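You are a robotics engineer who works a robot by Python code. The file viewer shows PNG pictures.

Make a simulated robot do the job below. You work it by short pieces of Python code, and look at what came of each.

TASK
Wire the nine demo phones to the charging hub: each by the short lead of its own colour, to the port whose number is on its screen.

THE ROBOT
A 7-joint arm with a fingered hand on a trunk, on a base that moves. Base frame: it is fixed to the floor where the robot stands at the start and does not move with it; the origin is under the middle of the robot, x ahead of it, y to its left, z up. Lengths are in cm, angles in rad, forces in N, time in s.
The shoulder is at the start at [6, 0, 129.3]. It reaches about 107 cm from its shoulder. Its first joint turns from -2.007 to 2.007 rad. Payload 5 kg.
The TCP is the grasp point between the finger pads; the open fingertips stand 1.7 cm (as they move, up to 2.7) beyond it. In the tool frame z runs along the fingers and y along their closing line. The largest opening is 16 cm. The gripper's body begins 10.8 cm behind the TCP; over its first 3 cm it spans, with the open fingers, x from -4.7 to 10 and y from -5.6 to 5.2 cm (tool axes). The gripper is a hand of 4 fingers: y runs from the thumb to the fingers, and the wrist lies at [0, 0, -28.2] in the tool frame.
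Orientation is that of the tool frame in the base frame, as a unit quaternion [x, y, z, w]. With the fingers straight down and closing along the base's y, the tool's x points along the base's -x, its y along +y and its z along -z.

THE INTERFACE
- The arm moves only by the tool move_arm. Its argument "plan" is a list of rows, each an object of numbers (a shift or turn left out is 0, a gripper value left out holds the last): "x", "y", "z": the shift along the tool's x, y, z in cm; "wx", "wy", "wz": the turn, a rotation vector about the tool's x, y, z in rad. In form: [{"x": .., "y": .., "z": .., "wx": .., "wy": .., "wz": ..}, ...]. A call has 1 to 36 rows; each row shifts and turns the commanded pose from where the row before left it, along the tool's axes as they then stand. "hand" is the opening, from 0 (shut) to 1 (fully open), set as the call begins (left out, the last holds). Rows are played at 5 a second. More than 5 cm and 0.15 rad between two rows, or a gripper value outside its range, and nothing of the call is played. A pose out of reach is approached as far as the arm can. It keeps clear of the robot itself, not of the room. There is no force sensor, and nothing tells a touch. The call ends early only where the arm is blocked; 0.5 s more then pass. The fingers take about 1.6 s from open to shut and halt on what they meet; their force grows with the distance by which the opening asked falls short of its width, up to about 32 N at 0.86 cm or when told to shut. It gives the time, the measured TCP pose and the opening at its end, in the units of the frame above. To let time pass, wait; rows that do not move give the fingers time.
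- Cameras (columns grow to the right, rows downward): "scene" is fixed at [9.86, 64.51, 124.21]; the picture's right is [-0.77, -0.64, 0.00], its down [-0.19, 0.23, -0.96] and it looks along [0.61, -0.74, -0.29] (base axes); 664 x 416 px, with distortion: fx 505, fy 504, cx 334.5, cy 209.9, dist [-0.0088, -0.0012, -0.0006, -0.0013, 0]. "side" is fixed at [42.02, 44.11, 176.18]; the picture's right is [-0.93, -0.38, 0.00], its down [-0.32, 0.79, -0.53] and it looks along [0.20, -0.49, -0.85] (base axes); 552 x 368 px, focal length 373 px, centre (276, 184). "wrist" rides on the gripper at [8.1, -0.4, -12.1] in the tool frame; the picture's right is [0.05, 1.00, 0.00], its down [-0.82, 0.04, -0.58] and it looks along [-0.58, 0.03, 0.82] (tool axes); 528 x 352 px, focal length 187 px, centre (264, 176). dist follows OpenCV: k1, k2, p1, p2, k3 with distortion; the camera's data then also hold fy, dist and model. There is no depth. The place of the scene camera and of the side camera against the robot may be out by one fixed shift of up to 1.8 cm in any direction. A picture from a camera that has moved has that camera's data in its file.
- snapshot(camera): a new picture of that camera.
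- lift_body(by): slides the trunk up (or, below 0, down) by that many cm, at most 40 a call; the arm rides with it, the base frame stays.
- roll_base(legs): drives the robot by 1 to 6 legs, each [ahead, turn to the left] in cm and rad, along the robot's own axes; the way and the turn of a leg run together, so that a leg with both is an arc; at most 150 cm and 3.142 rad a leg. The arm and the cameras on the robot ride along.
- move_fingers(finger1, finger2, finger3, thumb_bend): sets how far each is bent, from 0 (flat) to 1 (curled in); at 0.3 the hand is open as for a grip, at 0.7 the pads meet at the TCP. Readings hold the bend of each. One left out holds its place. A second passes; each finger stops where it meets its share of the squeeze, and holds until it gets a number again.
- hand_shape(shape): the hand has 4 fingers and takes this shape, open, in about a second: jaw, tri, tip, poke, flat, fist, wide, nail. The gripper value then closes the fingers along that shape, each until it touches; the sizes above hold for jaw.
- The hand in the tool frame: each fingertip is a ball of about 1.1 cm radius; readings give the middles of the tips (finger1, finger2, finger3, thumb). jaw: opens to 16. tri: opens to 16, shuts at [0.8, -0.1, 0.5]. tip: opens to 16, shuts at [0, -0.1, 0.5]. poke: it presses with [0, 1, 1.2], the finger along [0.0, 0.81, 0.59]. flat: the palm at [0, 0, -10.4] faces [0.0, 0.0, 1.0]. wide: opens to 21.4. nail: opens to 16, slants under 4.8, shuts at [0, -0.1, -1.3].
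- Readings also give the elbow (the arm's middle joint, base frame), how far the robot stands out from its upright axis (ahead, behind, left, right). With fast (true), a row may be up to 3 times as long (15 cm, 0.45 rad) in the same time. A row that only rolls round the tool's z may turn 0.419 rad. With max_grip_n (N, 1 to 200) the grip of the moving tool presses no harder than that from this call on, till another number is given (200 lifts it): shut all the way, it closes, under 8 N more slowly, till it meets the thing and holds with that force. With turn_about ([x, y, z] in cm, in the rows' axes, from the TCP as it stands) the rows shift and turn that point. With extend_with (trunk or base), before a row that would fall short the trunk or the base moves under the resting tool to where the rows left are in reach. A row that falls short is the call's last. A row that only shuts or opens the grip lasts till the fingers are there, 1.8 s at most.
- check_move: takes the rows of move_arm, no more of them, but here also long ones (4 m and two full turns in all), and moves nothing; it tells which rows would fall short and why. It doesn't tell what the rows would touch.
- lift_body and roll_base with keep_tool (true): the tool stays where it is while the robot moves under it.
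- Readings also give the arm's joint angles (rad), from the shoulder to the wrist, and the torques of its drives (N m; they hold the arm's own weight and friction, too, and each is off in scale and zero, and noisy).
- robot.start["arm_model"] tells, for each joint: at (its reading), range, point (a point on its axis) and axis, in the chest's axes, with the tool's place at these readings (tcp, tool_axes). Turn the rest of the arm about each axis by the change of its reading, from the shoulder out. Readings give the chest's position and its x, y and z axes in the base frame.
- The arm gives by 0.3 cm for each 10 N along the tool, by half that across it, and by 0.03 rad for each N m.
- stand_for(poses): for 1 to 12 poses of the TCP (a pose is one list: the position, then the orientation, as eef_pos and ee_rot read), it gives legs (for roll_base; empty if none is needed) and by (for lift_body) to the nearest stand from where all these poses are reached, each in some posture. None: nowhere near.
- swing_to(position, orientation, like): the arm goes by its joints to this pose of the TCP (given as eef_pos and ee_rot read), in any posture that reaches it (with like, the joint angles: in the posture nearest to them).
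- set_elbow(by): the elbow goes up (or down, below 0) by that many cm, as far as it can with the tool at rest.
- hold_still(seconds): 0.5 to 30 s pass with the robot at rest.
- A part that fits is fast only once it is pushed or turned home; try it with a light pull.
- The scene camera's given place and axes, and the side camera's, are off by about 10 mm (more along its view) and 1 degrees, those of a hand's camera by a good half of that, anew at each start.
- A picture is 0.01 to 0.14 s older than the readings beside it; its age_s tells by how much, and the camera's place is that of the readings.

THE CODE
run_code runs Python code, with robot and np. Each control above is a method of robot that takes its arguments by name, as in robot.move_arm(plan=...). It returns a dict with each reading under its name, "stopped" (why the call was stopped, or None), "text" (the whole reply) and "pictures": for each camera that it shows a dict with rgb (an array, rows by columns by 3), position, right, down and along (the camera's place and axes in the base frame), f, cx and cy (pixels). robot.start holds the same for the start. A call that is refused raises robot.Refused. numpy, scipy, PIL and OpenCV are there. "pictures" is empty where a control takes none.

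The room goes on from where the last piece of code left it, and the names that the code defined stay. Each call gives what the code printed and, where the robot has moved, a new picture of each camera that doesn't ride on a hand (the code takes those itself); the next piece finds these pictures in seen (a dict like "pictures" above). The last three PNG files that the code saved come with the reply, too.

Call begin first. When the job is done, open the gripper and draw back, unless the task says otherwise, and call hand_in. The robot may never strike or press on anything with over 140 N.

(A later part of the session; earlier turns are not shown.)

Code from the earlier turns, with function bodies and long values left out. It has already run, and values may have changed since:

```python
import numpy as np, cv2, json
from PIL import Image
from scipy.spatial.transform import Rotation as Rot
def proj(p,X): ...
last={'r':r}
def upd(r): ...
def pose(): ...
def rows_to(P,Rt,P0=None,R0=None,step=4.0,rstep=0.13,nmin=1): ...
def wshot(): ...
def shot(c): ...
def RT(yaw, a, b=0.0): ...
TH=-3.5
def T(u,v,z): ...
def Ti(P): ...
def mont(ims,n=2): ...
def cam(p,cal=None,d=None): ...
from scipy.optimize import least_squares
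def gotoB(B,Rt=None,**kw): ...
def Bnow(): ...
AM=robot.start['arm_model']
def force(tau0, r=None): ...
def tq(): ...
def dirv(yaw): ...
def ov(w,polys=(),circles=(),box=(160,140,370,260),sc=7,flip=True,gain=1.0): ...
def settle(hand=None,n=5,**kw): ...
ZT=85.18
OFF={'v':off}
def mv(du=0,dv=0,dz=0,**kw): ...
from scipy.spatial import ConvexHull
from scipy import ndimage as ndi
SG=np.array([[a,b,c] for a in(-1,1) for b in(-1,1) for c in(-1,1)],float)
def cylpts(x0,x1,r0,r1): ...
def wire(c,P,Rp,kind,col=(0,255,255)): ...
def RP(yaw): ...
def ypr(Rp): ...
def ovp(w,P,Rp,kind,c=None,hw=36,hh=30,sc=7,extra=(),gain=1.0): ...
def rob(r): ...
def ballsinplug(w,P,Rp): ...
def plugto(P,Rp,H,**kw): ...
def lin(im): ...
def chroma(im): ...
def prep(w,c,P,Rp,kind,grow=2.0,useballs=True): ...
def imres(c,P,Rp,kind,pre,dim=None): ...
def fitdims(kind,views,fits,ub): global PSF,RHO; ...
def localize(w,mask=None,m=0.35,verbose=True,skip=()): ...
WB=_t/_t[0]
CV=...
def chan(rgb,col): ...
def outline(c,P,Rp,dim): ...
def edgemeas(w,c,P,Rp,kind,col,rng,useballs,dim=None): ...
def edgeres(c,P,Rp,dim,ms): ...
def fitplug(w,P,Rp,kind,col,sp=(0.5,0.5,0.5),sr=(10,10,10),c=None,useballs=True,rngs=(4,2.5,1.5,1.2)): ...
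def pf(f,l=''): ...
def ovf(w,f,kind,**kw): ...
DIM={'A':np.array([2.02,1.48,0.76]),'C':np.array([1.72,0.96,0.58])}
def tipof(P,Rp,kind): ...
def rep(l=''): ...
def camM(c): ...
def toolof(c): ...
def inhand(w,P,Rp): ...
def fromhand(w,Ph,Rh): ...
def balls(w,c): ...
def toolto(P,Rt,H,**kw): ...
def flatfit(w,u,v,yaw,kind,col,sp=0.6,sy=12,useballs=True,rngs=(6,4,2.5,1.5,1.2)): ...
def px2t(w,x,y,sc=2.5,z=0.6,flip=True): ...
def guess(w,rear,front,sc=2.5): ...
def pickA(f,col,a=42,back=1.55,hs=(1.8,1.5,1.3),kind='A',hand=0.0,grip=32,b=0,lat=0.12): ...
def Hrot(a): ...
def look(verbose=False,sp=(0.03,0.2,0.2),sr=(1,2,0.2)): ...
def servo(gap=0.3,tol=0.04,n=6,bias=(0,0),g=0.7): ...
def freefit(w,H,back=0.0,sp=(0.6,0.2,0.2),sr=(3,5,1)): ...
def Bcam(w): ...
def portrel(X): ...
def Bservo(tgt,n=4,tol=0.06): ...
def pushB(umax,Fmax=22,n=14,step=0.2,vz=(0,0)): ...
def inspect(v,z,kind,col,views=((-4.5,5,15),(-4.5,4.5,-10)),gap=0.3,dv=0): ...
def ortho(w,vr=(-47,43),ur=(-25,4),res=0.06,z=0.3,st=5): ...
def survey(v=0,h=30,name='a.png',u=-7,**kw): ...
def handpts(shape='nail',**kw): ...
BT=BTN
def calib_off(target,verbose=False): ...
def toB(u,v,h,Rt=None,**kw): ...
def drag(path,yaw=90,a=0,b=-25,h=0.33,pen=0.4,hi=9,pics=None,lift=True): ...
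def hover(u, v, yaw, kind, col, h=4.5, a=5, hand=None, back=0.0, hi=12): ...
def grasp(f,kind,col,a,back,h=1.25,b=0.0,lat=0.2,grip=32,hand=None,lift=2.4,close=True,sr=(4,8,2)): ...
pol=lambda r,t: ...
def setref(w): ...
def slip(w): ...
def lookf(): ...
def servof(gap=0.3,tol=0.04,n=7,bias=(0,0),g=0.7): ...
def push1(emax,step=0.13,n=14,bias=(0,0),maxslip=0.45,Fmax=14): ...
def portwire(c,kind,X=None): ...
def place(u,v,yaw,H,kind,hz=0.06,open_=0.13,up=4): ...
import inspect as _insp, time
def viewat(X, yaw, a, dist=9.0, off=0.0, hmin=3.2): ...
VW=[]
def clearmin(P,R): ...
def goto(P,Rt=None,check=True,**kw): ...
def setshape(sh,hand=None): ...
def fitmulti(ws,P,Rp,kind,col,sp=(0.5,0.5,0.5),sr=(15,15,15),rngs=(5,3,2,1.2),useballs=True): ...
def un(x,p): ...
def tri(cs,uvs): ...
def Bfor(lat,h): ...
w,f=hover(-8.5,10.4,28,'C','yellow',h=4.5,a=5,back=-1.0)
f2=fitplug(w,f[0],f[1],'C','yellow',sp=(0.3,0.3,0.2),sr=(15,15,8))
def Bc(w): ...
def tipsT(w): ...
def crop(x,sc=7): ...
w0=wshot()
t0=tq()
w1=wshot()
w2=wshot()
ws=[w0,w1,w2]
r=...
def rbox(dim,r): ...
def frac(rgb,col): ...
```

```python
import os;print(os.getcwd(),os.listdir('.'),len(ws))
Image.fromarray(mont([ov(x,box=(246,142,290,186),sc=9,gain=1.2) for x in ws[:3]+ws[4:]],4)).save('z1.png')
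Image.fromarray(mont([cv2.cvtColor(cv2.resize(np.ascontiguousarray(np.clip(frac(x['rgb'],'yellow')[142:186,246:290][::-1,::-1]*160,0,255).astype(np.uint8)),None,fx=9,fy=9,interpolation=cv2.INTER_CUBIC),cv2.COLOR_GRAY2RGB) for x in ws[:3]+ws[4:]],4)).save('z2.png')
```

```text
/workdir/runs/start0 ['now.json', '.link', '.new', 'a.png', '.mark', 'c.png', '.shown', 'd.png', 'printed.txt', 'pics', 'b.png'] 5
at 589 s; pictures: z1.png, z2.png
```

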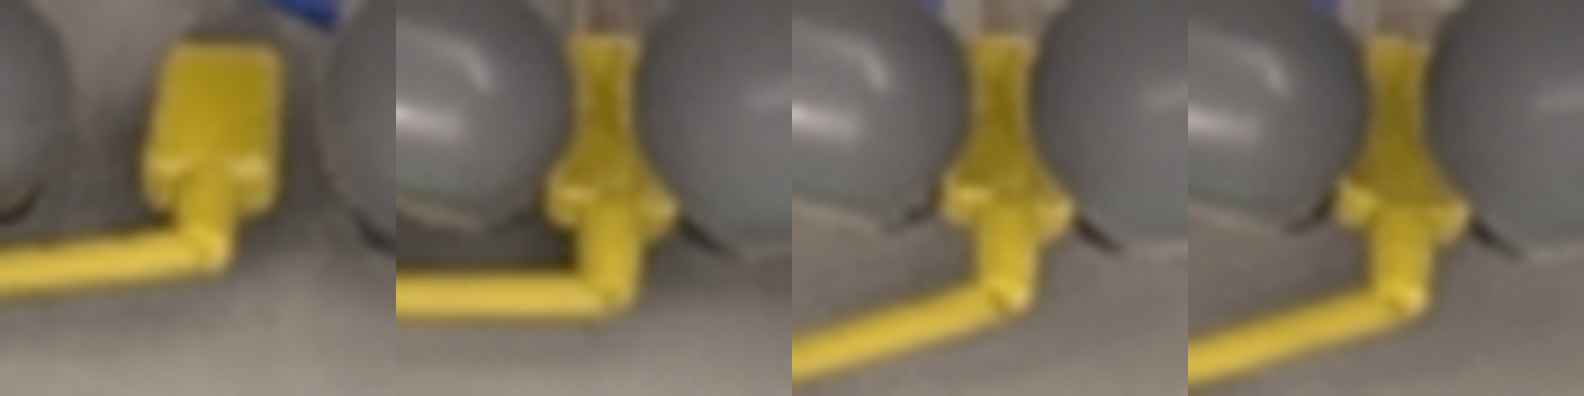

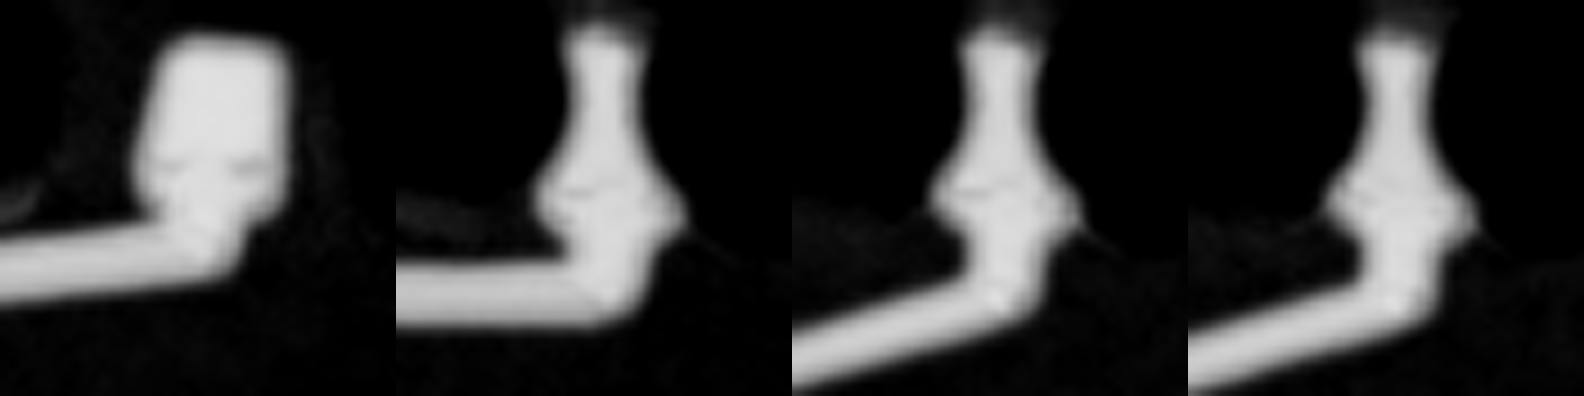

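```python
from scipy.special import ndtr
def sdpoly(pts,Q):
    h=pts[ConvexHull(pts).vertices];a=h;b=np.roll(h,-1,0);e=b-a
    d=Q[:,None]-a[None];t=np.clip((d*e).sum(-1)/((e*e).sum(-1)+1e-12),0,1)
    dist=np.linalg.norm(d-t[...,None]*e,axis=-1).min(1)
    ins=(e[None,:,0]*d[...,1]-e[None,:,1]*d[...,0]>=0).all(1)
    return np.where(ins,-dist,dist)
def sdseg(a,b,Q):
    e=b-a;d=Q-a;t=np.clip(d@e/(e@e+1e-12),0,1);return np.linalg.norm(d-t[:,None]*e,axis=1)
NECK={'C':(0.8,0.25,0.2),'A':(0.8,0.3,0.22)}
RR=0.1
def sil(c,P,Rp,kind,Q,cordang,bl,dil,sg,neck=None):
    dim=DIM[kind];k=c['f']/((P-c['position'])@c['along'])
    sd=sdpoly(proj(c,P+Rp.apply(SG*(dim/2-RR))),Q)-RR*k
    L,r0,r1=neck or NECK[kind]
    sd=np.minimum(sd,sdpoly(proj(c,P+Rp.apply(cylpts(-dim[0]/2,-dim[0]/2-L,r0/0.95,r1/0.95))),Q))
    J=P+Rp.apply([-dim[0]/2-L,0,0]);j=proj(c,J);kj=c['f']/((J-c['position'])@c['along'])
    sd=np.minimum(sd,sdseg(j,j+40*np.array([np.cos(cordang),np.sin(cordang)]),Q)-0.175*kj)
    m=ndtr(-(sd-dil)/sg)
    for u,rr in bl: m=m*ndtr((np.linalg.norm(Q-u,axis=1)-rr+dil)/sg)
    return m
def silimg(rgb,col):
    if col in('white','black'):
        l=np.sqrt((lin(rgb.astype(np.float32))/WB).mean(2));return l if col=='white' else -l
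    return frac(rgb,col)
def silfit(w,P,Rp,kind,col,sp=(0.3,0.3,0.1),sr=(10,10,5),neck=None,useballs=True,c=None,rad=5.0,fitneck=False):
    c=c or cam(w);P0,R0=np.array(P,float),Rp;dim=DIM[kind];I=silimg(w['rgb'],col)
    L=(neck or NECK[kind])[0]
    hull=proj(c,P+Rp.apply(np.vstack([SG*dim/2,[[-dim[0]/2-L,0,0]]])));lo=np.int32(hull.min(0)-10);hi=np.int32(hull.max(0)+11)
    yy,xx=np.mgrid[lo[1]:hi[1],lo[0]:hi[0]];Q=np.stack([xx.ravel()+0.5,yy.ravel()+0.5],1);Y=I[yy,xx].ravel()
    ok=sdpoly(hull,Q)<rad+2;Q=Q[ok];Y=Y[ok]
    b0,b1=np.percentile(Y,15),np.percentile(Y,93);Y=(Y-b0)/(b1-b0)
    bl0=balls(w,c) if useballs else []
    j=proj(c,P+Rp.apply([-dim[0]/2-L,0,0]));angs=np.arange(0,6.28,0.1)
    ca=angs[np.argmax([np.mean([I[int(j[1]+r_*np.sin(a)),int(j[0]+r_*np.cos(a))] for r_ in(9,12,15,18,21)])-(9 if np.cos(a-np.arctan2(*(proj(c,P)-j)[::-1]))>0.8 else 0) for a in angs])]
    sig=np.concatenate([sp,np.radians(sr),[0.5,0.15,0.15,0.2,0.1],[0.6,1.0,0.5]*2,[0.1,0.03,0.03] if fitneck else [1e-5]*3])
    def get(x): return P0+R0.apply(x[:3]),R0*Rot.from_rotvec(x[3:6])
    def model(x,sg0):
        bl=[(u+x[11+3*i:13+3*i],rr+x[13+3*i]) for i,(u,rr) in enumerate(bl0)]
        return x[10]+(1+x[9])*sil(c,*get(x),kind,Q,ca+x[6],bl,0.15+x[7],max(0.3,sg0+x[8]),neck=np.array(neck or NECK[kind])+x[17:20] if True else None) if False else x[10]+(1+x[9])*sil(c,*get(x),kind,Q,ca+x[6],bl,0.15+x[7],max(0.3,sg0+x[8]),neck=tuple(np.array(neck or NECK[kind])+x[17:20]))
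    y=np.zeros(len(sig))
    for sg0,s in((1.6,0.3),(0.8,0.12)):
        so=least_squares(lambda y:np.concatenate([rob((model(y*sig,sg0)-Y)/s),y]),y,diff_step=None,max_nfev=25);y=so.x
    x=y*sig;m=model(x,0.8);C=np.linalg.inv(so.jac.T@so.jac);sd=np.sqrt(np.diag(C))*sig
    Pn,Rn=get(x)
    img=np.zeros((hi[1]-lo[1],hi[0]-lo[0],3));ii=np.int32(Q-lo);img[ii[:,1],ii[:,0]]=np.stack([Y,m,m],1)
    img=cv2.resize(np.uint8(np.clip(img[::-1,::-1]*220,0,255)),(420,420),interpolation=cv2.INTER_NEAREST)
    return Pn,Rn,dict(rms=round(float(np.sqrt(((m-Y)**2).mean())),3),n=len(Y),ms=[],dx=np.concatenate([x[:3],np.degrees(x[3:6])]),sd=np.concatenate([sd[:3],np.degrees(sd[3:6])]),x=x[6:],img=img)
ims=[];t=time.time()
fa=silfit(ws[0],T(-8.55,10.2,ZT+0.45),RP(33)*Rot.from_euler('y',10,degrees=True),'C','yellow',sp=(0.3,0.3,0.1),fitneck=True);pf(fa);print(fa[2]['sd'],fa[2]['x'],time.time()-t)
fb=silfit(ws[1],T(-8.5,10.2,ZT+0.32),RP(33),'C','yellow',sp=(0.3,0.3,0.05));pf(fb);print(fb[2]['sd'],fb[2]['x'])
H=inhand(ws[1],*fb[:2]);fs=[fa,fb]
for x in ws[2:]:
    g=silfit(x,*fromhand(x,*H),'C','yellow',sp=(0.2,0.2,0.05));pf(g);print(g[2]['sd'],ballsinplug(x,*g[:2]).round(2).tolist());fs.append(g)
Image.fromarray(np.vstack([np.hstack([g[2]['img'] for g in fs[:3]+fs[4:]]),np.hstack([ovp(x,*g[:2],'C',hw=30,hh=30) for x,g in zip(ws[:3]+ws[4:],fs[:3]+fs[4:])])])).save('z1.png')
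```

```text
[-8.58 10.15 85.8 ] [ 32.07 -14.87  -5.36] rms 0.167 n 916 dx [-0.08 -0.03  0.15 -5.16  4.9  -0.68]
[0.1  0.01 0.08 1.31 0.87 0.34] [-0.28  0.69  0.43 -0.02 -0.01  0.    0.   -0.   -0.    0.   -0.   -0.06  0.05  0.04] 2.415684223175049
 [-8.55 10.22 85.56] [32.98 -1.64 15.7 ] rms 0.076 n 972 dx [-0.04  0.04  0.06 15.7   1.63 -0.24]
[0.04 0.01 0.05 2.49 0.8  0.56] [-0.11  1.17  0.59 -0.03  0.04 -0.56 -0.02  0.03  1.35  0.12  0.75 -0.    0.    0.  ]
 [-8.57  9.96 87.84] [33.25 -0.32 20.84] rms 0.081 n 973 dx [-0.05 -0.    0.04  5.91 -0.98  0.52]
[0.05 0.01 0.05 2.55 0.95 0.51] [[-0.27, 1.47, 0.26], [-0.37, -1.01, 1.4]]
 [-8.6   9.97 87.82] [33.41 -0.01 20.46] rms 0.086 n 973 dx [-0.08  0.02  0.04  5.52 -1.23  0.77]
[0.05 0.01 0.05 2.5  0.94 0.53] [[-0.25, 1.44, 0.22], [-0.35, -1.04, 1.39]]
 [-8.6   9.95 87.81] [33.29  0.35 19.56] rms 0.086 n 973 dx [-0.09  0.    0.04  4.62 -1.62  0.75]
[0.05 0.01 0.05 2.48 0.95 0.54] [[-0.24, 1.45, 0.24], [-0.33, -1.05, 1.38]]
at 589 s; pictures: z1.png
```

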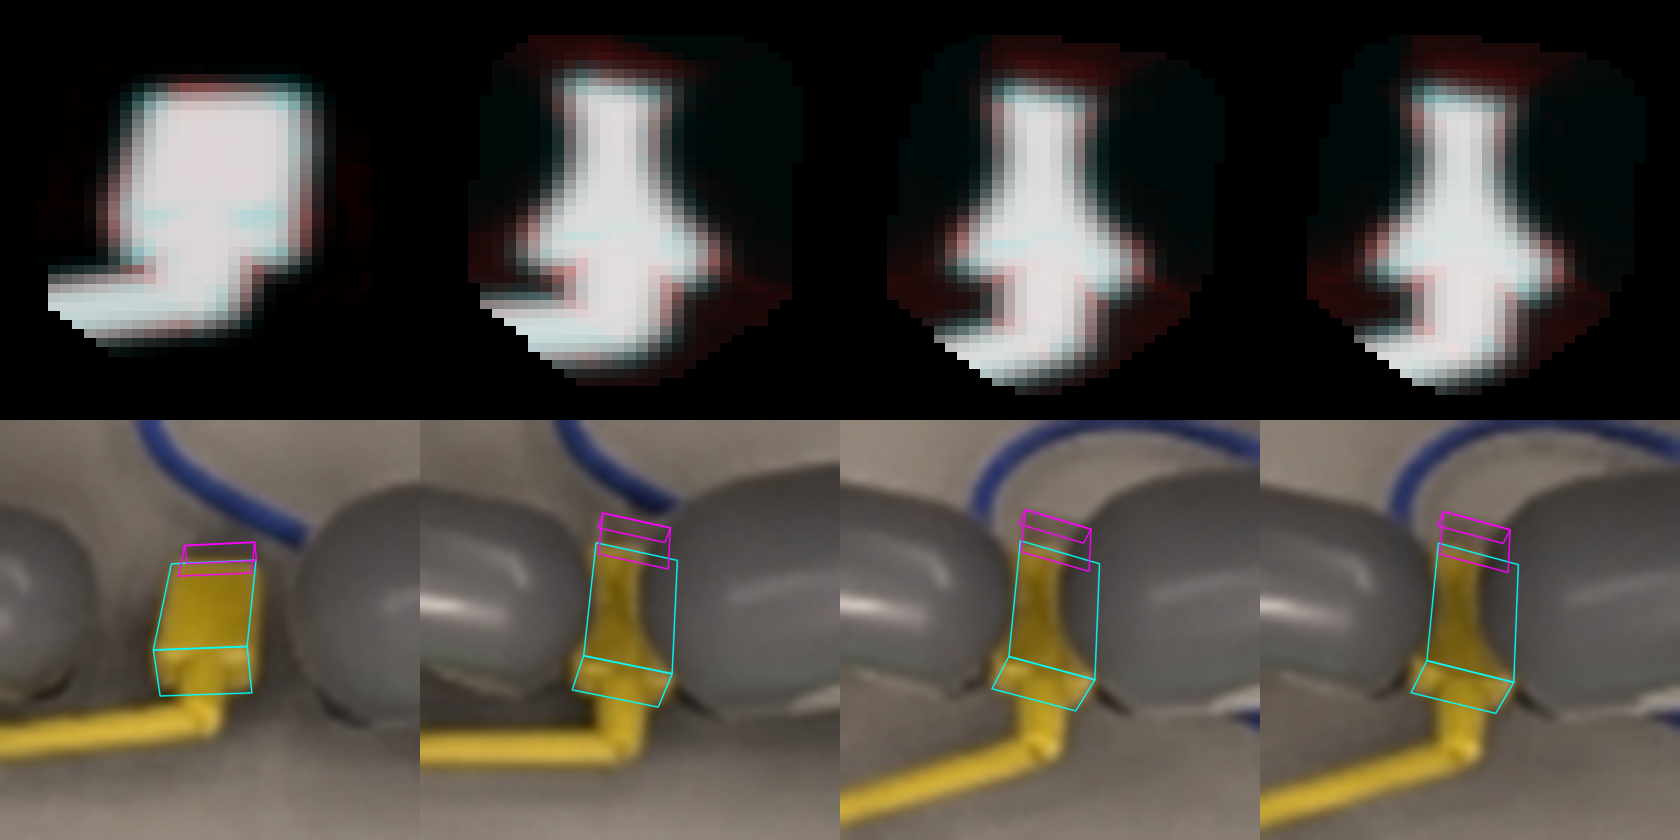

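```python
robot.move_fingers(finger1=0,finger3=0);r=upd(robot.hold_still(seconds=1.5));print(r['fingertips'])
x=wshot();localize(x,verbose=False)
Hf=inhand(ws[1],T(-8.55,10.22,ZT+0.35),RP(33))
def edge_u(w,v0,span=3,z=0.0):
    c=cam(w);us=np.arange(-22.6,-20,0.02);out=[]
    for v in np.linspace(v0-span,v0+span,13):
        uv=proj(c,np.array([T(u,v,ZT+z) for u in us]))-0.5
        if uv.min()<2 or uv[:,0].max()>525 or uv[:,1].max()>349: continue
        pr=ndi.map_coordinates(w['rgb'].astype(float).mean(2),[uv[:,1],uv[:,0]],order=3);g=ndi.gaussian_filter1d(pr,3,order=1);k=np.argmax(g)
        if g[k]>2.5: out.append((v,us[k]))
    return np.array(out)
for k,x_ in enumerate(VW[:1]+[x]):
    for v0 in(0,8,16): print(k,v0,edge_u(x_,v0).round(2)[::3].tolist())
print(AM['range'])
toB(-14,9,5,RT(TH+0,8,1),step=2.5,rstep=0.1);toB(-20.8,6,4,RT(TH-90,8,1),step=1.5,rstep=0.1,pad=1)
w=calib_off(None);print(last['r']['joint angles'],localize(w))
print(edge_u(w,8).round(2).tolist())
Image.fromarray(w['rgb'][::-1,::-1]).resize((1056,704),Image.LANCZOS).save('a.png')
```

```text
[[2.95, 11.71, -0.93], [0.01, 1.1, -1.09], [-3.0, 10.69, -0.1], [0.03, -1.63, -1.38]]
0 0 []
0 8 []
0 16 []
1 0 []
1 8 []
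1 16 [[13.0, -21.04], [14.5, -21.06], [16.0, -21.06], [17.5, -21.06], [19.0, -21.06]]
[[-1.95477, 1.95477], [-0.31416, 2.70526], [-2.56563, 2.56563], [0.03491, 2.56563], [-2.86234, 2.86234], [-2.86234, 2.86234], [-3.00197, 3.00197]]
no features
[-0.518, 0.62, -0.367, 1.93, -0.077, 0.749, -0.009] 0
[[5.0, -21.38], [5.5, -21.38], [6.0, -21.42], [6.5, -21.4], [7.0, -21.38], [7.5, -21.4], [8.0, -21.42], [8.5, -21.4], [9.0, -21.4], [9.5, -21.4], [10.0, -21.4], [10.5, -21.38], [11.0, -21.38]]
at 597 s; pictures: scene, side, a.png
```

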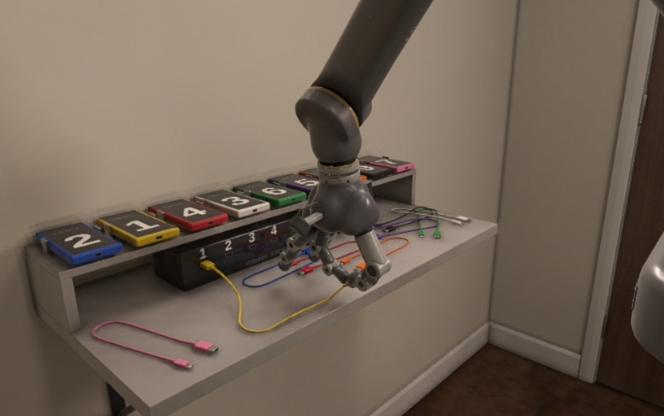

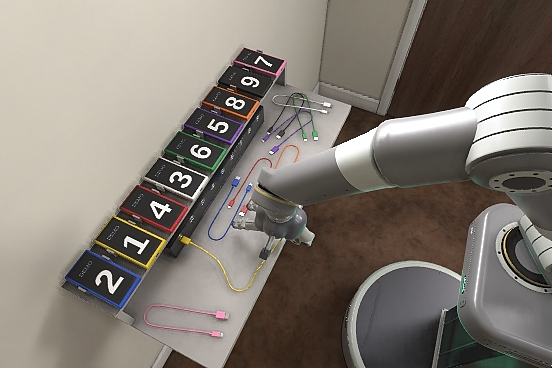

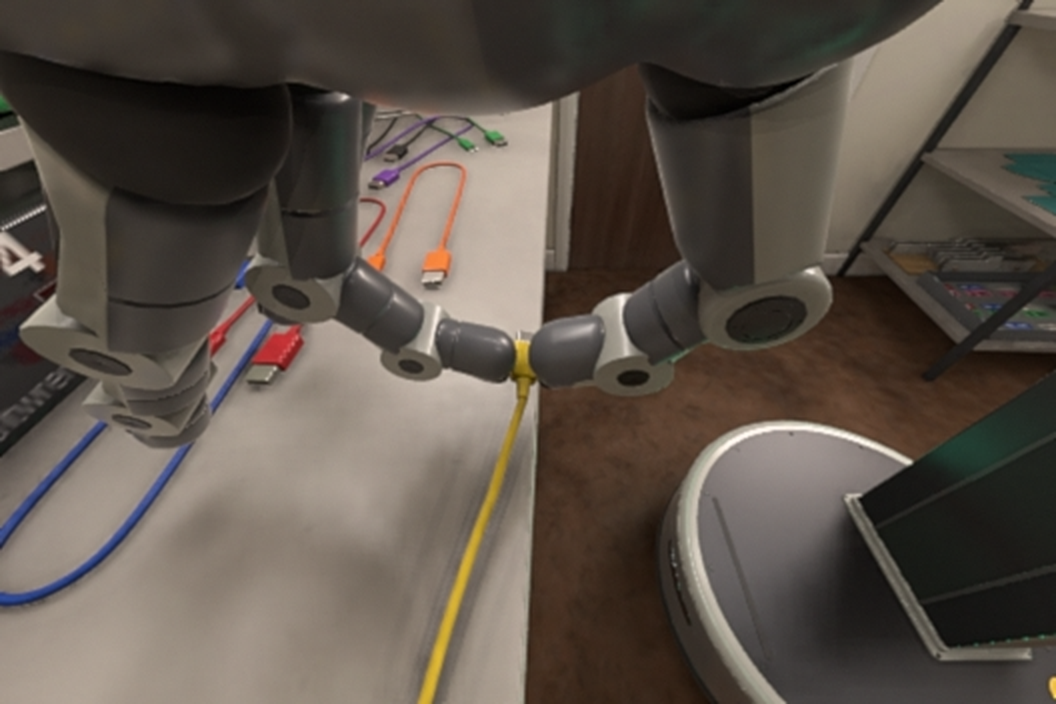

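```python
print(last['r']['fingertips'],last['r']['bend'])
def edgefit(w,v0):
    E=edge_u(w,v0,span=3.5);m=np.median(E[:,1]);E=E[np.abs(E[:,1]-m)<0.12];k=np.polyfit(E[:,0]-v0,E[:,1],1);return k
def lay_edge(H,kind,v,over=0.1,b=4,a=8,hz=0.1):
    Rt=RT(TH-90,a,b);ue=-21.35
    for hgt in(1.5,0.55,hz):
        toolto(T(ue+DIM[kind][1]/2-over,v,ZT+DIM[kind][2]/2+hgt),Rt,H,step=0.7,pad=1)
        w=calib_off(None);P=Ti(fromhand(w,*H)[0]);k=edgefit(w,v+4);ue=np.polyval(k,-4)
        print('plug',P-[0,0,ZT],'edge',ue,'over',ue-(P[0]-DIM[kind][1]/2),tipsT(w))
    return w
w=lay_edge(Hf,'C',6);t0=tq()
settle(0.1,max_grip_n=32);w1=wshot();mv(dz=4,step=1,pad=1);w2=calib_off(None)
f=flatfit(w2,-20.95,6,-90,'C','yellow');pf(f);k=edgefit(w2,10);print('edge',np.polyval(k,-4),k)
Image.fromarray(mont([crop(w),crop(w1),ovf(w2,f,'C',hw=32,hh=34)],3)).save('a.png')
```

```text
[[2.95, 11.71, -0.93], [0.01, 1.1, -1.09], [-3.0, 10.69, -0.1], [0.03, -1.63, -1.38]] [0.08, 0.74, 0.16, 0.6]
plug [-21.03   6.13   1.91] edge -21.47315541601258 over 0.03602040537290918 [[-9.16, 9.3, 3.02], [-19.8, 6.48, 2.77], [-10.22, 3.3, 2.94], [-22.54, 6.55, 2.84]]
plug [-21.15   5.89   0.73] edge -21.55532182103612 over 0.07147656507834554 [[-9.28, 9.05, 1.85], [-19.92, 6.23, 1.59], [-10.33, 3.05, 1.77], [-22.66, 6.31, 1.66]]
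plug [-21.37   6.17   0.46] edge -21.734731934731954 over 0.11356364937680041 [[-9.5, 9.35, 1.54], [-20.14, 6.51, 1.32], [-10.55, 3.35, 1.47], [-22.88, 6.59, 1.4]]
 [-21.     5.92  85.47] [-103.47   -0.     -0.  ] rms 0.33 n 35 dx [  0.08  -0.05   0.    -0.     0.   -13.47]
edge -21.535353218210382 [  0.   -21.53]
at 604 s; pictures: scene, side, a.png
```

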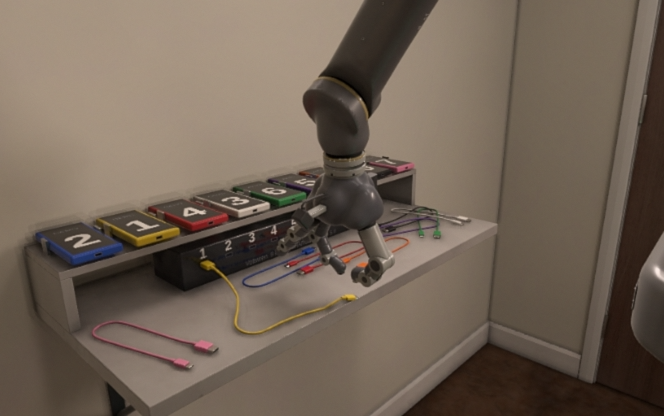

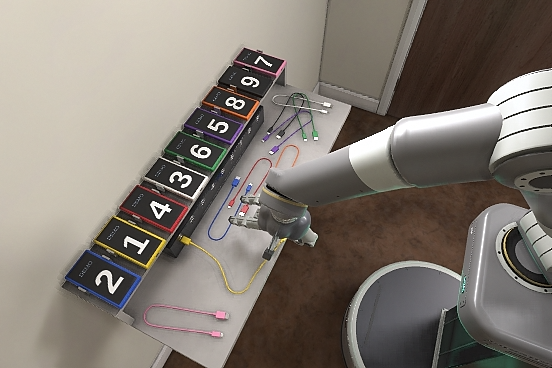

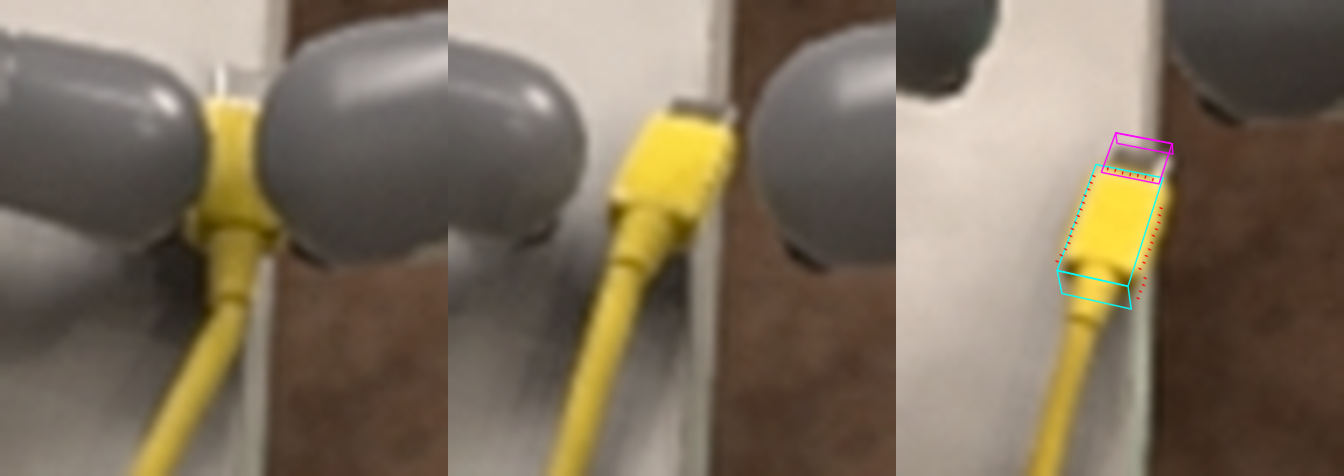

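```python
toB(-21,6,9,RT(TH-60,8,1));setshape('tip',0.13);print(last['r']['fingertips'])
toB(-17.5,6,5.5,RT(TH,10),pad=1);wa=calib_off(None);print(localize(wa))
toB(-21.3,5.5,5.5,RT(TH-103,15,0),pad=1);wb=calib_off(None)
ga=fitplug(wa,T(-20.8,5.9,ZT+0.5),RP(-103)*Rot.from_euler('y',12,degrees=True),'C','yellow',sp=(0.5,0.5,0.1),sr=(5,10,3),rngs=(6,4,2.5,1.5,1.2));pf(ga)
gb=fitplug(wb,ga[0],ga[1],'C','yellow',sp=(0.5,0.5,0.1),sr=(10,2,8),rngs=(6,4,2.5,1.5,1.2));pf(gb)
print(edge_u(wa,6).round(2).tolist(),edgefit(wb,10))
Image.fromarray(mont([ovp(wa,*ga[:2],'C'),ovf(wb,gb,'C')],2)).save('a.png')
```

```text
[[2.98, 12.41, -1.5], [0.02, 2.05, 0.51], [-3.04, 12.46, -1.52], [-0.04, -2.44, 0.39]]
loc ['H1', 'H2', 'HP2', 'H3', 'HP3', 'H4', 'HP4', 'Porange', 'H8'] rms 0.07 d [-0.1   0.03  0.07] [ 0.14 -0.02 -0.07]
9
 [-20.92   5.87  85.62] [-101.54   -9.4     6.18] rms 0.27 n 44 dx [ 0.07 -0.1  -0.05  5.91 -2.52  1.57]
 [-21.02   6.13  85.66] [-100.08   -9.13   10.95] rms 0.26 n 34 dx [-0.24 -0.16  0.01  4.54 -0.05  1.47]
[[3.0, -22.04], [3.5, -22.04], [4.0, -22.06], [4.5, -21.5], [5.0, -22.04], [5.5, -22.06], [6.0, -22.04], [6.5, -22.04], [7.0, -22.06], [7.5, -22.04], [8.0, -22.06], [8.5, -22.06], [9.0, -22.04]] [ -0.01 -21.3 ]
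at 620 s; pictures: scene, side, a.png
```

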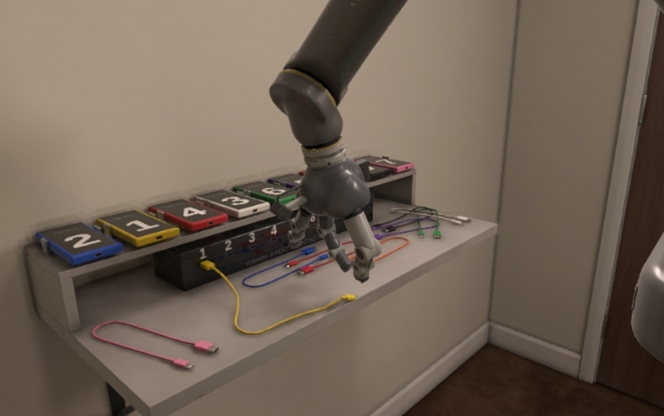

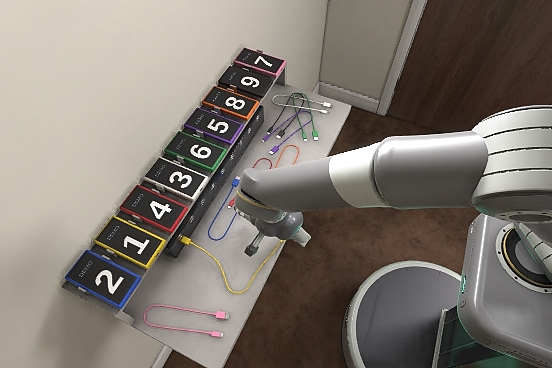

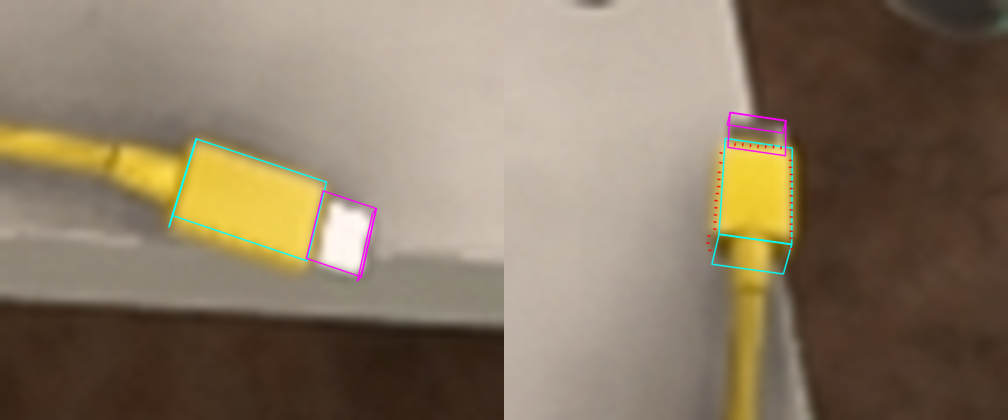

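```python
def crop2(x,sc=7): 
    u,v=np.int32(proj(cam(x),Bc(x)));return ov(x,box=(u-32,v-34,u+32,v+34),sc=sc,gain=1.0)
Pp,Rp=ga[0],ga[1];yaw=ypr(Rp)[0];Rg=RT(TH+yaw,15,10)
def Gat(P,h,back=0.45,lat=0.0):
    G=P-back*dirv(yaw)+lat*dirv(yaw+90);G[2]=ZT+h;return G
gotoB(Gat(Pp,3)-OFF['v'],Rg,step=1.5,pad=1);calib_off(None)
gotoB(Gat(Pp,1.7)-OFF['v'],Rg,step=0.7,pad=1);w=calib_off(None)
g=fitplug(w,Pp,Rp,'C','yellow',sp=(0.4,0.4,0.05),sr=(2,1,3),rngs=(5,3,1.5,1.2));pf(g)
t0=tq();gotoB(Gat(g[0],0.95)-OFF['v'],Rg,step=0.4,pad=1,check=False);w0=wshot()
g0=fitplug(w0,g[0],g[1],'C','yellow',sp=(0.4,0.4,0.1),sr=(2,1,3),rngs=(5,3,1.5,1.2));pf(g0);print(ballsinplug(w0,*g0[:2]).round(2).tolist(),tipsT(w0),force(t0))
r=settle(0.0,max_grip_n=6,n=8);w1=wshot();print(r['fingertips'],r['gripper_width'],force(t0),tipsT(w1))
mv(dz=1.6,step=0.8,pad=1);w2=wshot();ws=[w0,w1,w2]
for g_ in(15,32):
    r=settle(0.0,max_grip_n=g_);ws.append(wshot());print(g_,r['fingertips'],r['gripper_width'])
Image.fromarray(mont([crop2(x) for x in ws],3)).save('a.png')
```

```text
[-21.06   6.24  85.65] [-102.08   -9.43    5.74] rms 0.36 n 33 dx [-0.34 -0.22 -0.01 -0.35 -0.02 -0.53]
 [-21.     6.33  85.69] [-101.64   -9.31    5.42] rms 0.35 n 33 dx [-0.11  0.04  0.03 -0.4  -0.08  0.44]
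[[-0.41, 1.99, 0.48], [-0.28, -2.33, 0.17]] [[-8.58, 7.54, 4.24], [-19.04, 6.23, 1.23], [-9.97, 1.89, 5.77], [-23.23, 7.09, 0.51]] [ 0.73 -0.67 -0.58]
[[3.02, 9.83, 0.36], [-0.02, 1.36, 0.61], [-3.04, 9.77, 0.4], [0.05, -1.51, 0.37]] 0.76 [-1.16  0.37 -0.66] [[-10.81, 7.54, 2.06], [-19.67, 6.29, 1.07], [-12.31, 1.85, 3.53], [-22.45, 6.99, 0.77]]
15 [[3.01, 9.58, 0.46], [-0.07, 0.67, 0.61], [-3.04, 9.4, 0.39], [-0.01, -0.97, 0.42]] 0.0
32 [[3.01, 9.58, 0.46], [-0.07, 0.67, 0.61], [-2.99, 9.43, 0.49], [-0.08, -0.85, 0.31]] 0.0
at 633 s; pictures: scene, side, a.png
```

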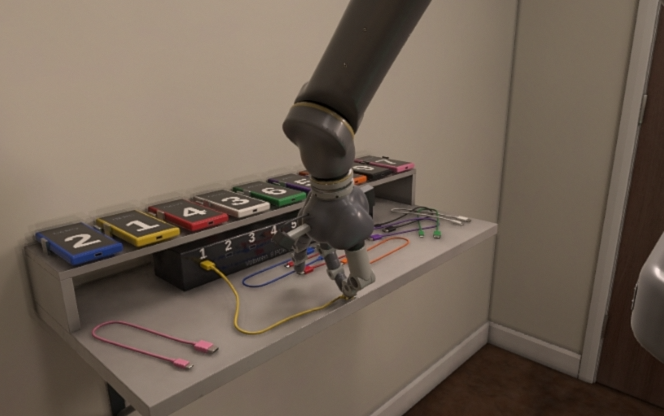

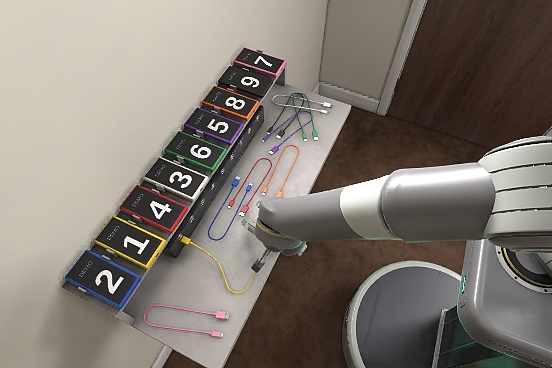

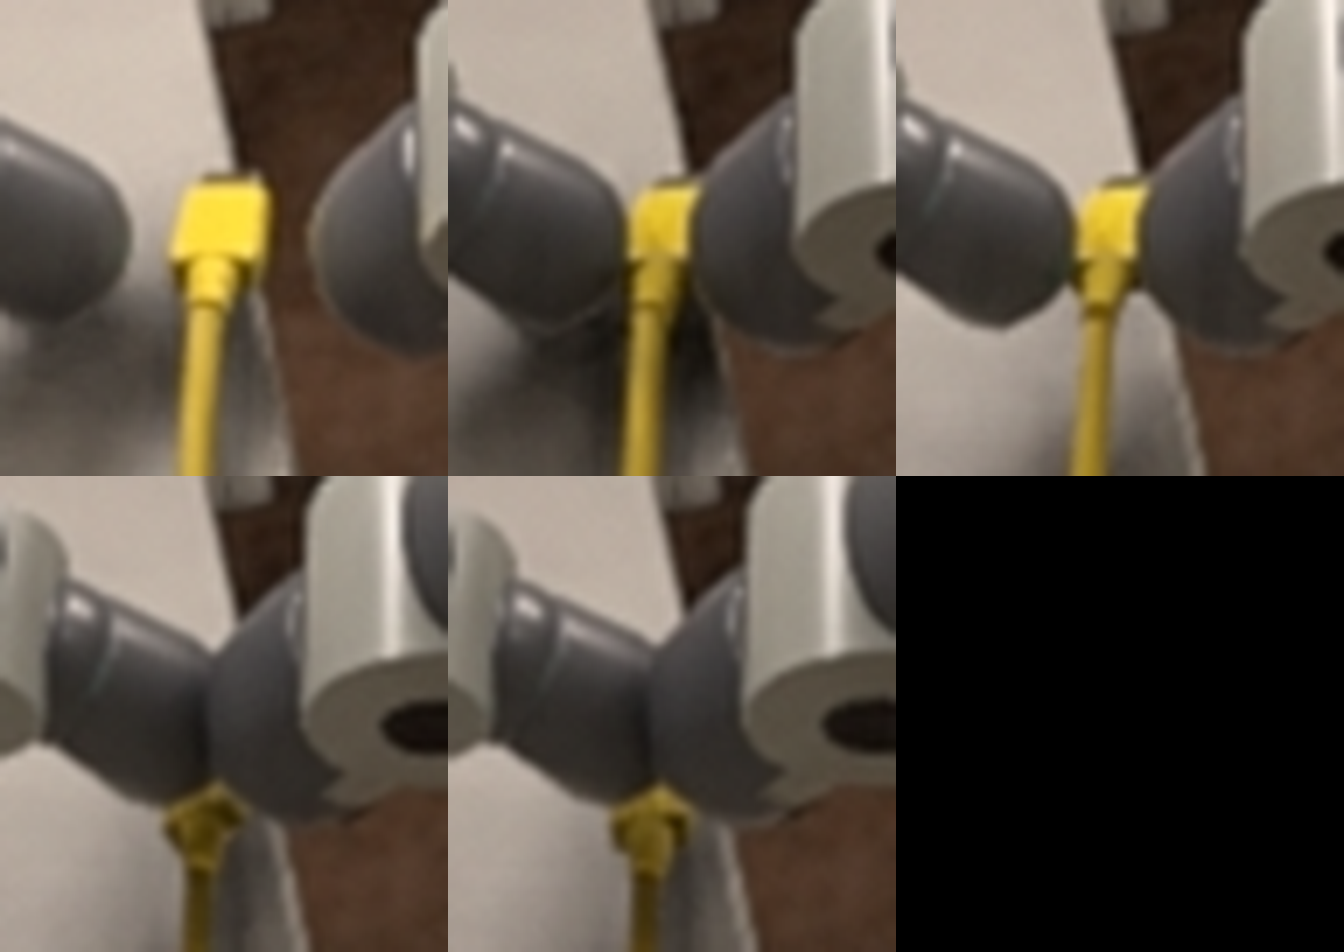

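```python
settle(0.13,max_grip_n=32);mv(dz=4,step=1.5,pad=1);w=wshot()
Image.fromarray(ov(w,box=(214,140,314,240),sc=6)).save('a.png')
toB(-24,6,25,RT(TH-50,0));setshape('nail',0.05)
sc0=shot('scene');Xv=np.array(sc0['position'])+22*np.array(sc0['along'])+[0,0,2]
print(Xv)
P0,R0=pose();rows=rows_to(Xv,RT(-50,0),step=30,rstep=1)
print(robot.check_move(plan=rows)['text'][:600])
```

```text
[ 23.24  48.28 119.77]
every row is in reach
fingertips at the last pose, as now bent (base frame): [[30.7, 58.4, 121.4], [24.2, 49.0, 121.1], [34.6, 53.8, 121.4], [21.8, 47.0, 121.3]]
at 649 s; pictures: scene, side, a.png
```

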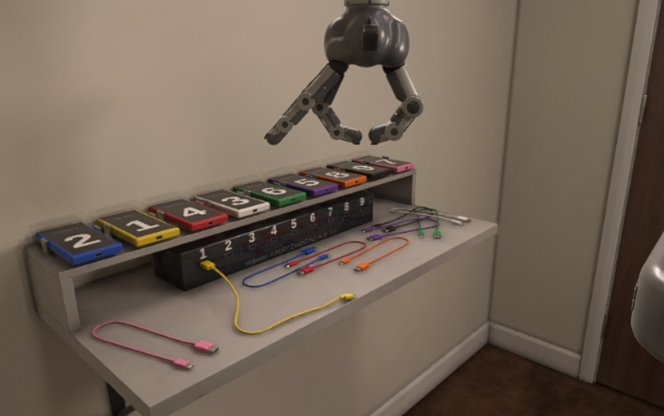

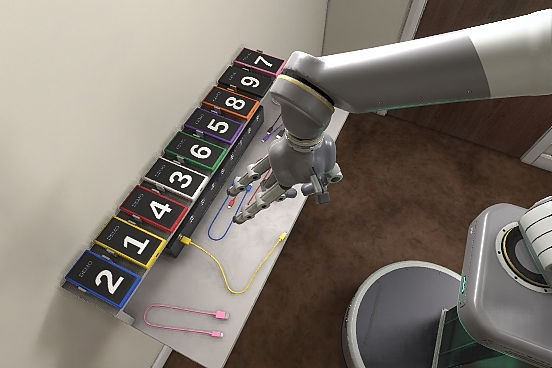

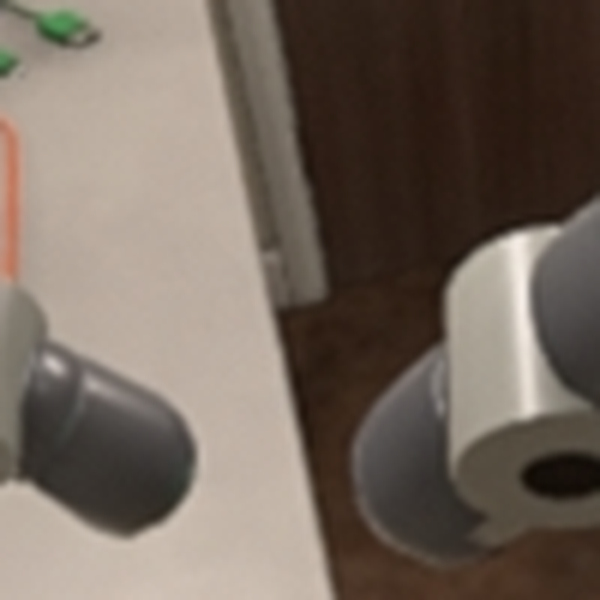

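```python
d=np.array(sc0['along'])*[1,1,0];d/=np.linalg.norm(d);Xv=np.array(sc0['position'])+21*d+[0,0,-0.3]
gotoB([45,25,123],RT(-50,0));gotoB(Xv,RT(np.degrees(np.arctan2(d[1],d[0])),0),pad=2)
def scrop(sc=9,hw=75,hh=40):
    s=shot('scene');u,v=np.int32(proj(s,Bnow()));v=max(v,hh);im=s['rgb'][v-hh:v+hh,u-hw:u+hw]
    im=np.clip(255*(im/255.)**0.7,0,255).astype(np.uint8);return np.array(Image.fromarray(im).resize((2*hw*sc,2*hh*sc),Image.LANCZOS))
settle(0.05);A1=scrop();print(last['r']['fingertips'],last['r']['gripper_width'])
settle(0.0,max_grip_n=32);A2=scrop();print(last['r']['fingertips'],last['r']['gripper_width'])
Image.fromarray(np.vstack([A1,A2])).save('a.png');settle(0.1)
```

```text
[[3.04, 12.46, -1.54], [0.0, 1.55, -1.13], [-2.96, 12.56, -1.43], [0.11, -1.63, -1.39]] 0.79
[[2.99, 9.53, 0.44], [-0.1, 0.67, -1.37], [-2.95, 9.49, 0.46], [0.02, -1.0, -1.54]] 0.0
at 659 s; pictures: scene, side, a.png
```

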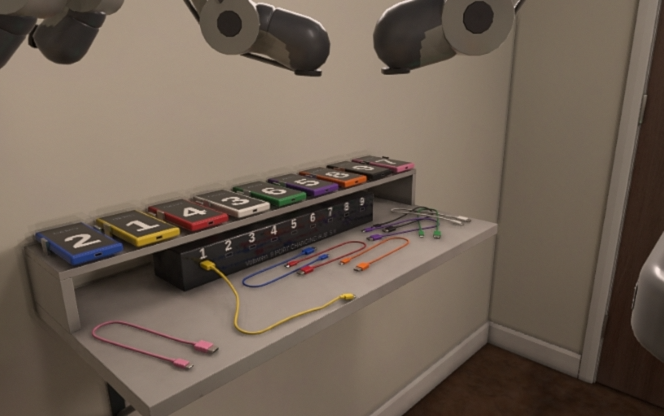

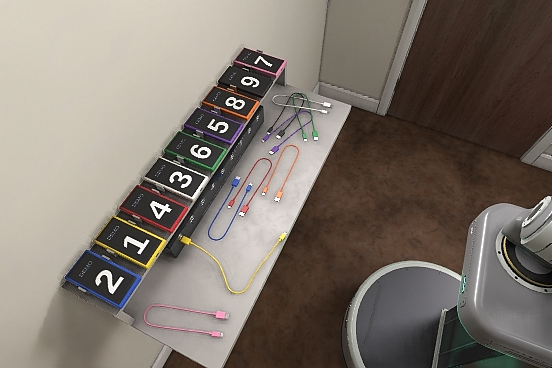

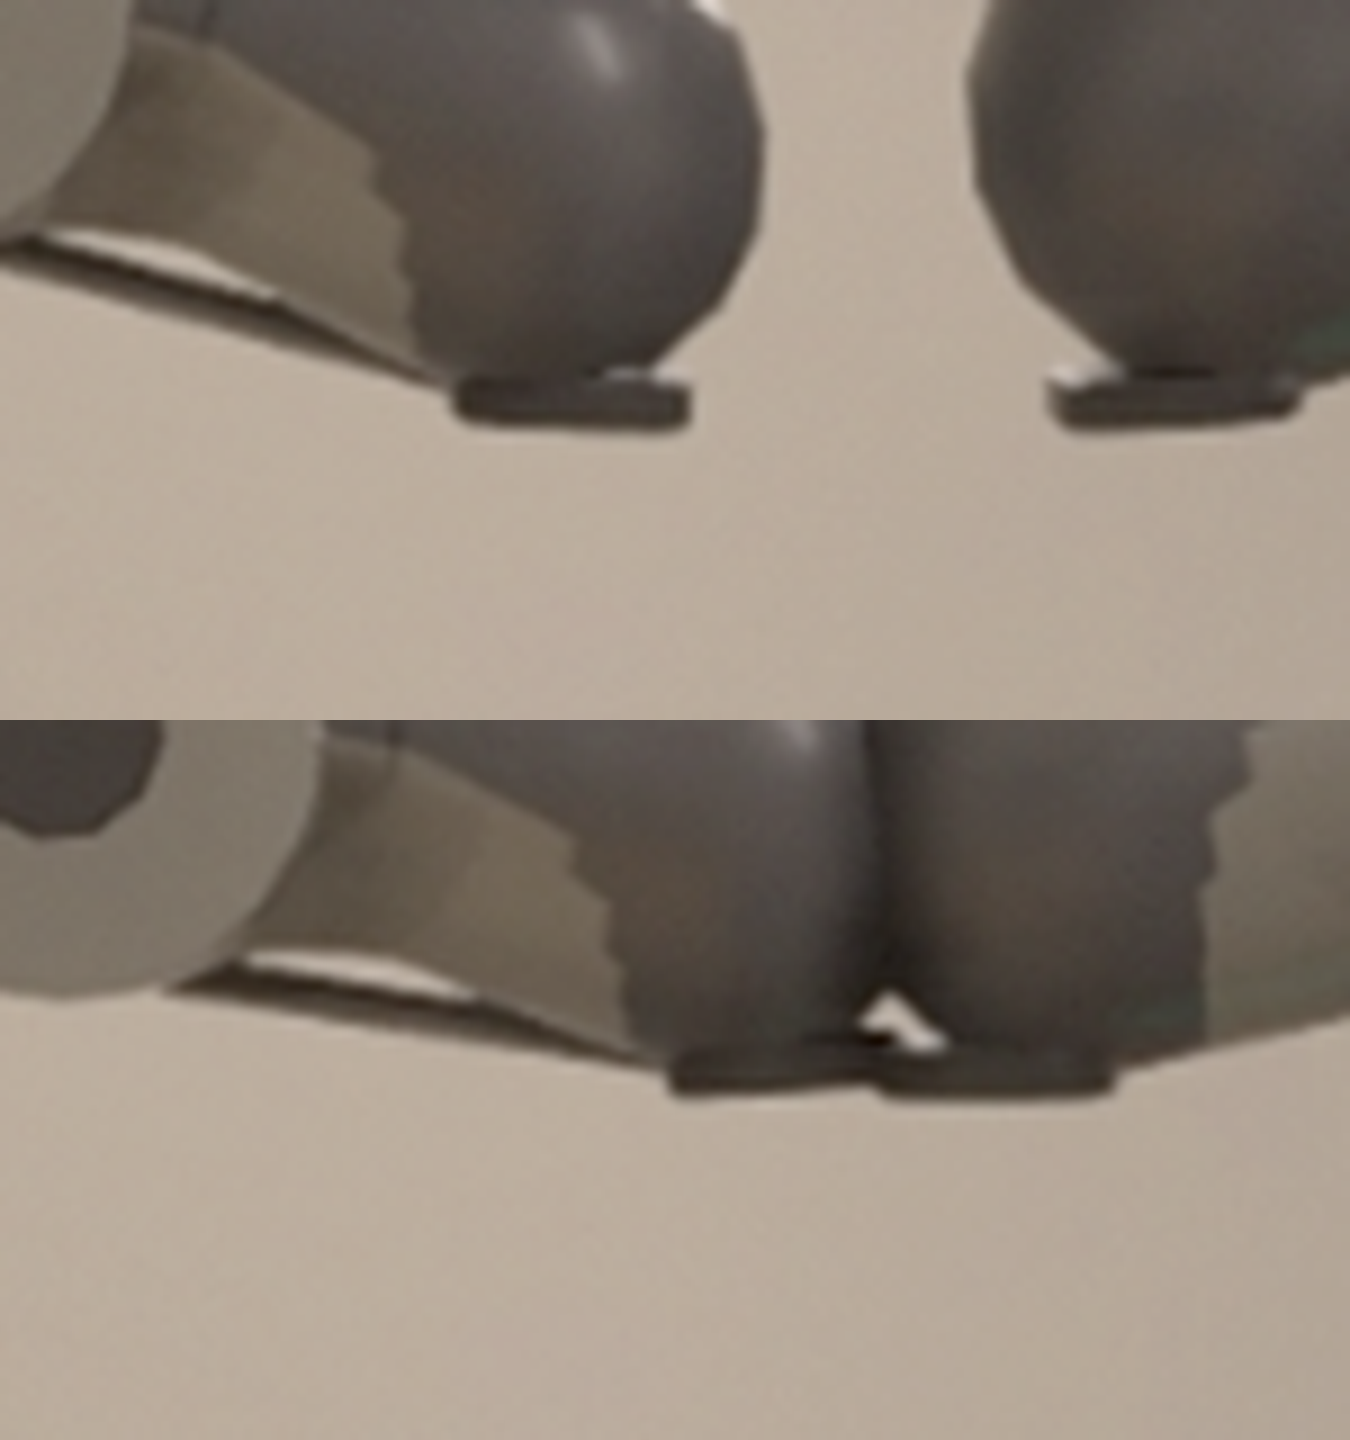

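```python
gotoB([45,25,120],RT(-30,0));OFF['v']=np.zeros(3);toB(-17.5,6,14,RT(TH,10));toB(-17.5,6,4.5,RT(TH,10),pad=1);wa=calib_off(None);print(localize(wa))
ga=fitplug(wa,T(-20.8,5.9,ZT+0.45),RP(-98)*Rot.from_euler('y',10,degrees=True),'C','yellow',sp=(0.5,0.5,0.1),sr=(8,10,5),rngs=(8,6,4,2.5,1.5,1.2));pf(ga)
toB(-21,5.5,4.0,RT(TH-95,8,0),pad=1);wb=calib_off(None)
gb=fitplug(wb,ga[0],ga[1],'C','yellow',sp=(0.5,0.5,0.1),sr=(10,2,8),rngs=(6,4,2.5,1.5,1.2));pf(gb)
Image.fromarray(mont([ovp(wa,*ga[:2],'C'),ovf(wb,gb,'C')],2)).save('a.png')
```

```text
loc ['H1', 'H2', 'HP2', 'H3', 'HP3', 'H4', 'HP4', 'Porange', 'H8', 'HP8', 'HP9'] rms 0.08 d [0.07 0.09 0.1 ] [-0.05 -0.03  0.04]
11
 [-20.44   5.72  85.65] [-98.57 -11.61  -0.65] rms 0.22 n 48 dx [ 0.12  0.38  0.04 -0.54  1.61 -0.55]
 [-20.53   6.06  85.71] [-96.68 -11.27  -1.15] rms 0.3 n 40 dx [-0.33 -0.13 -0.   -0.88 -0.37  1.84]
at 668 s; pictures: scene, side, a.png
```

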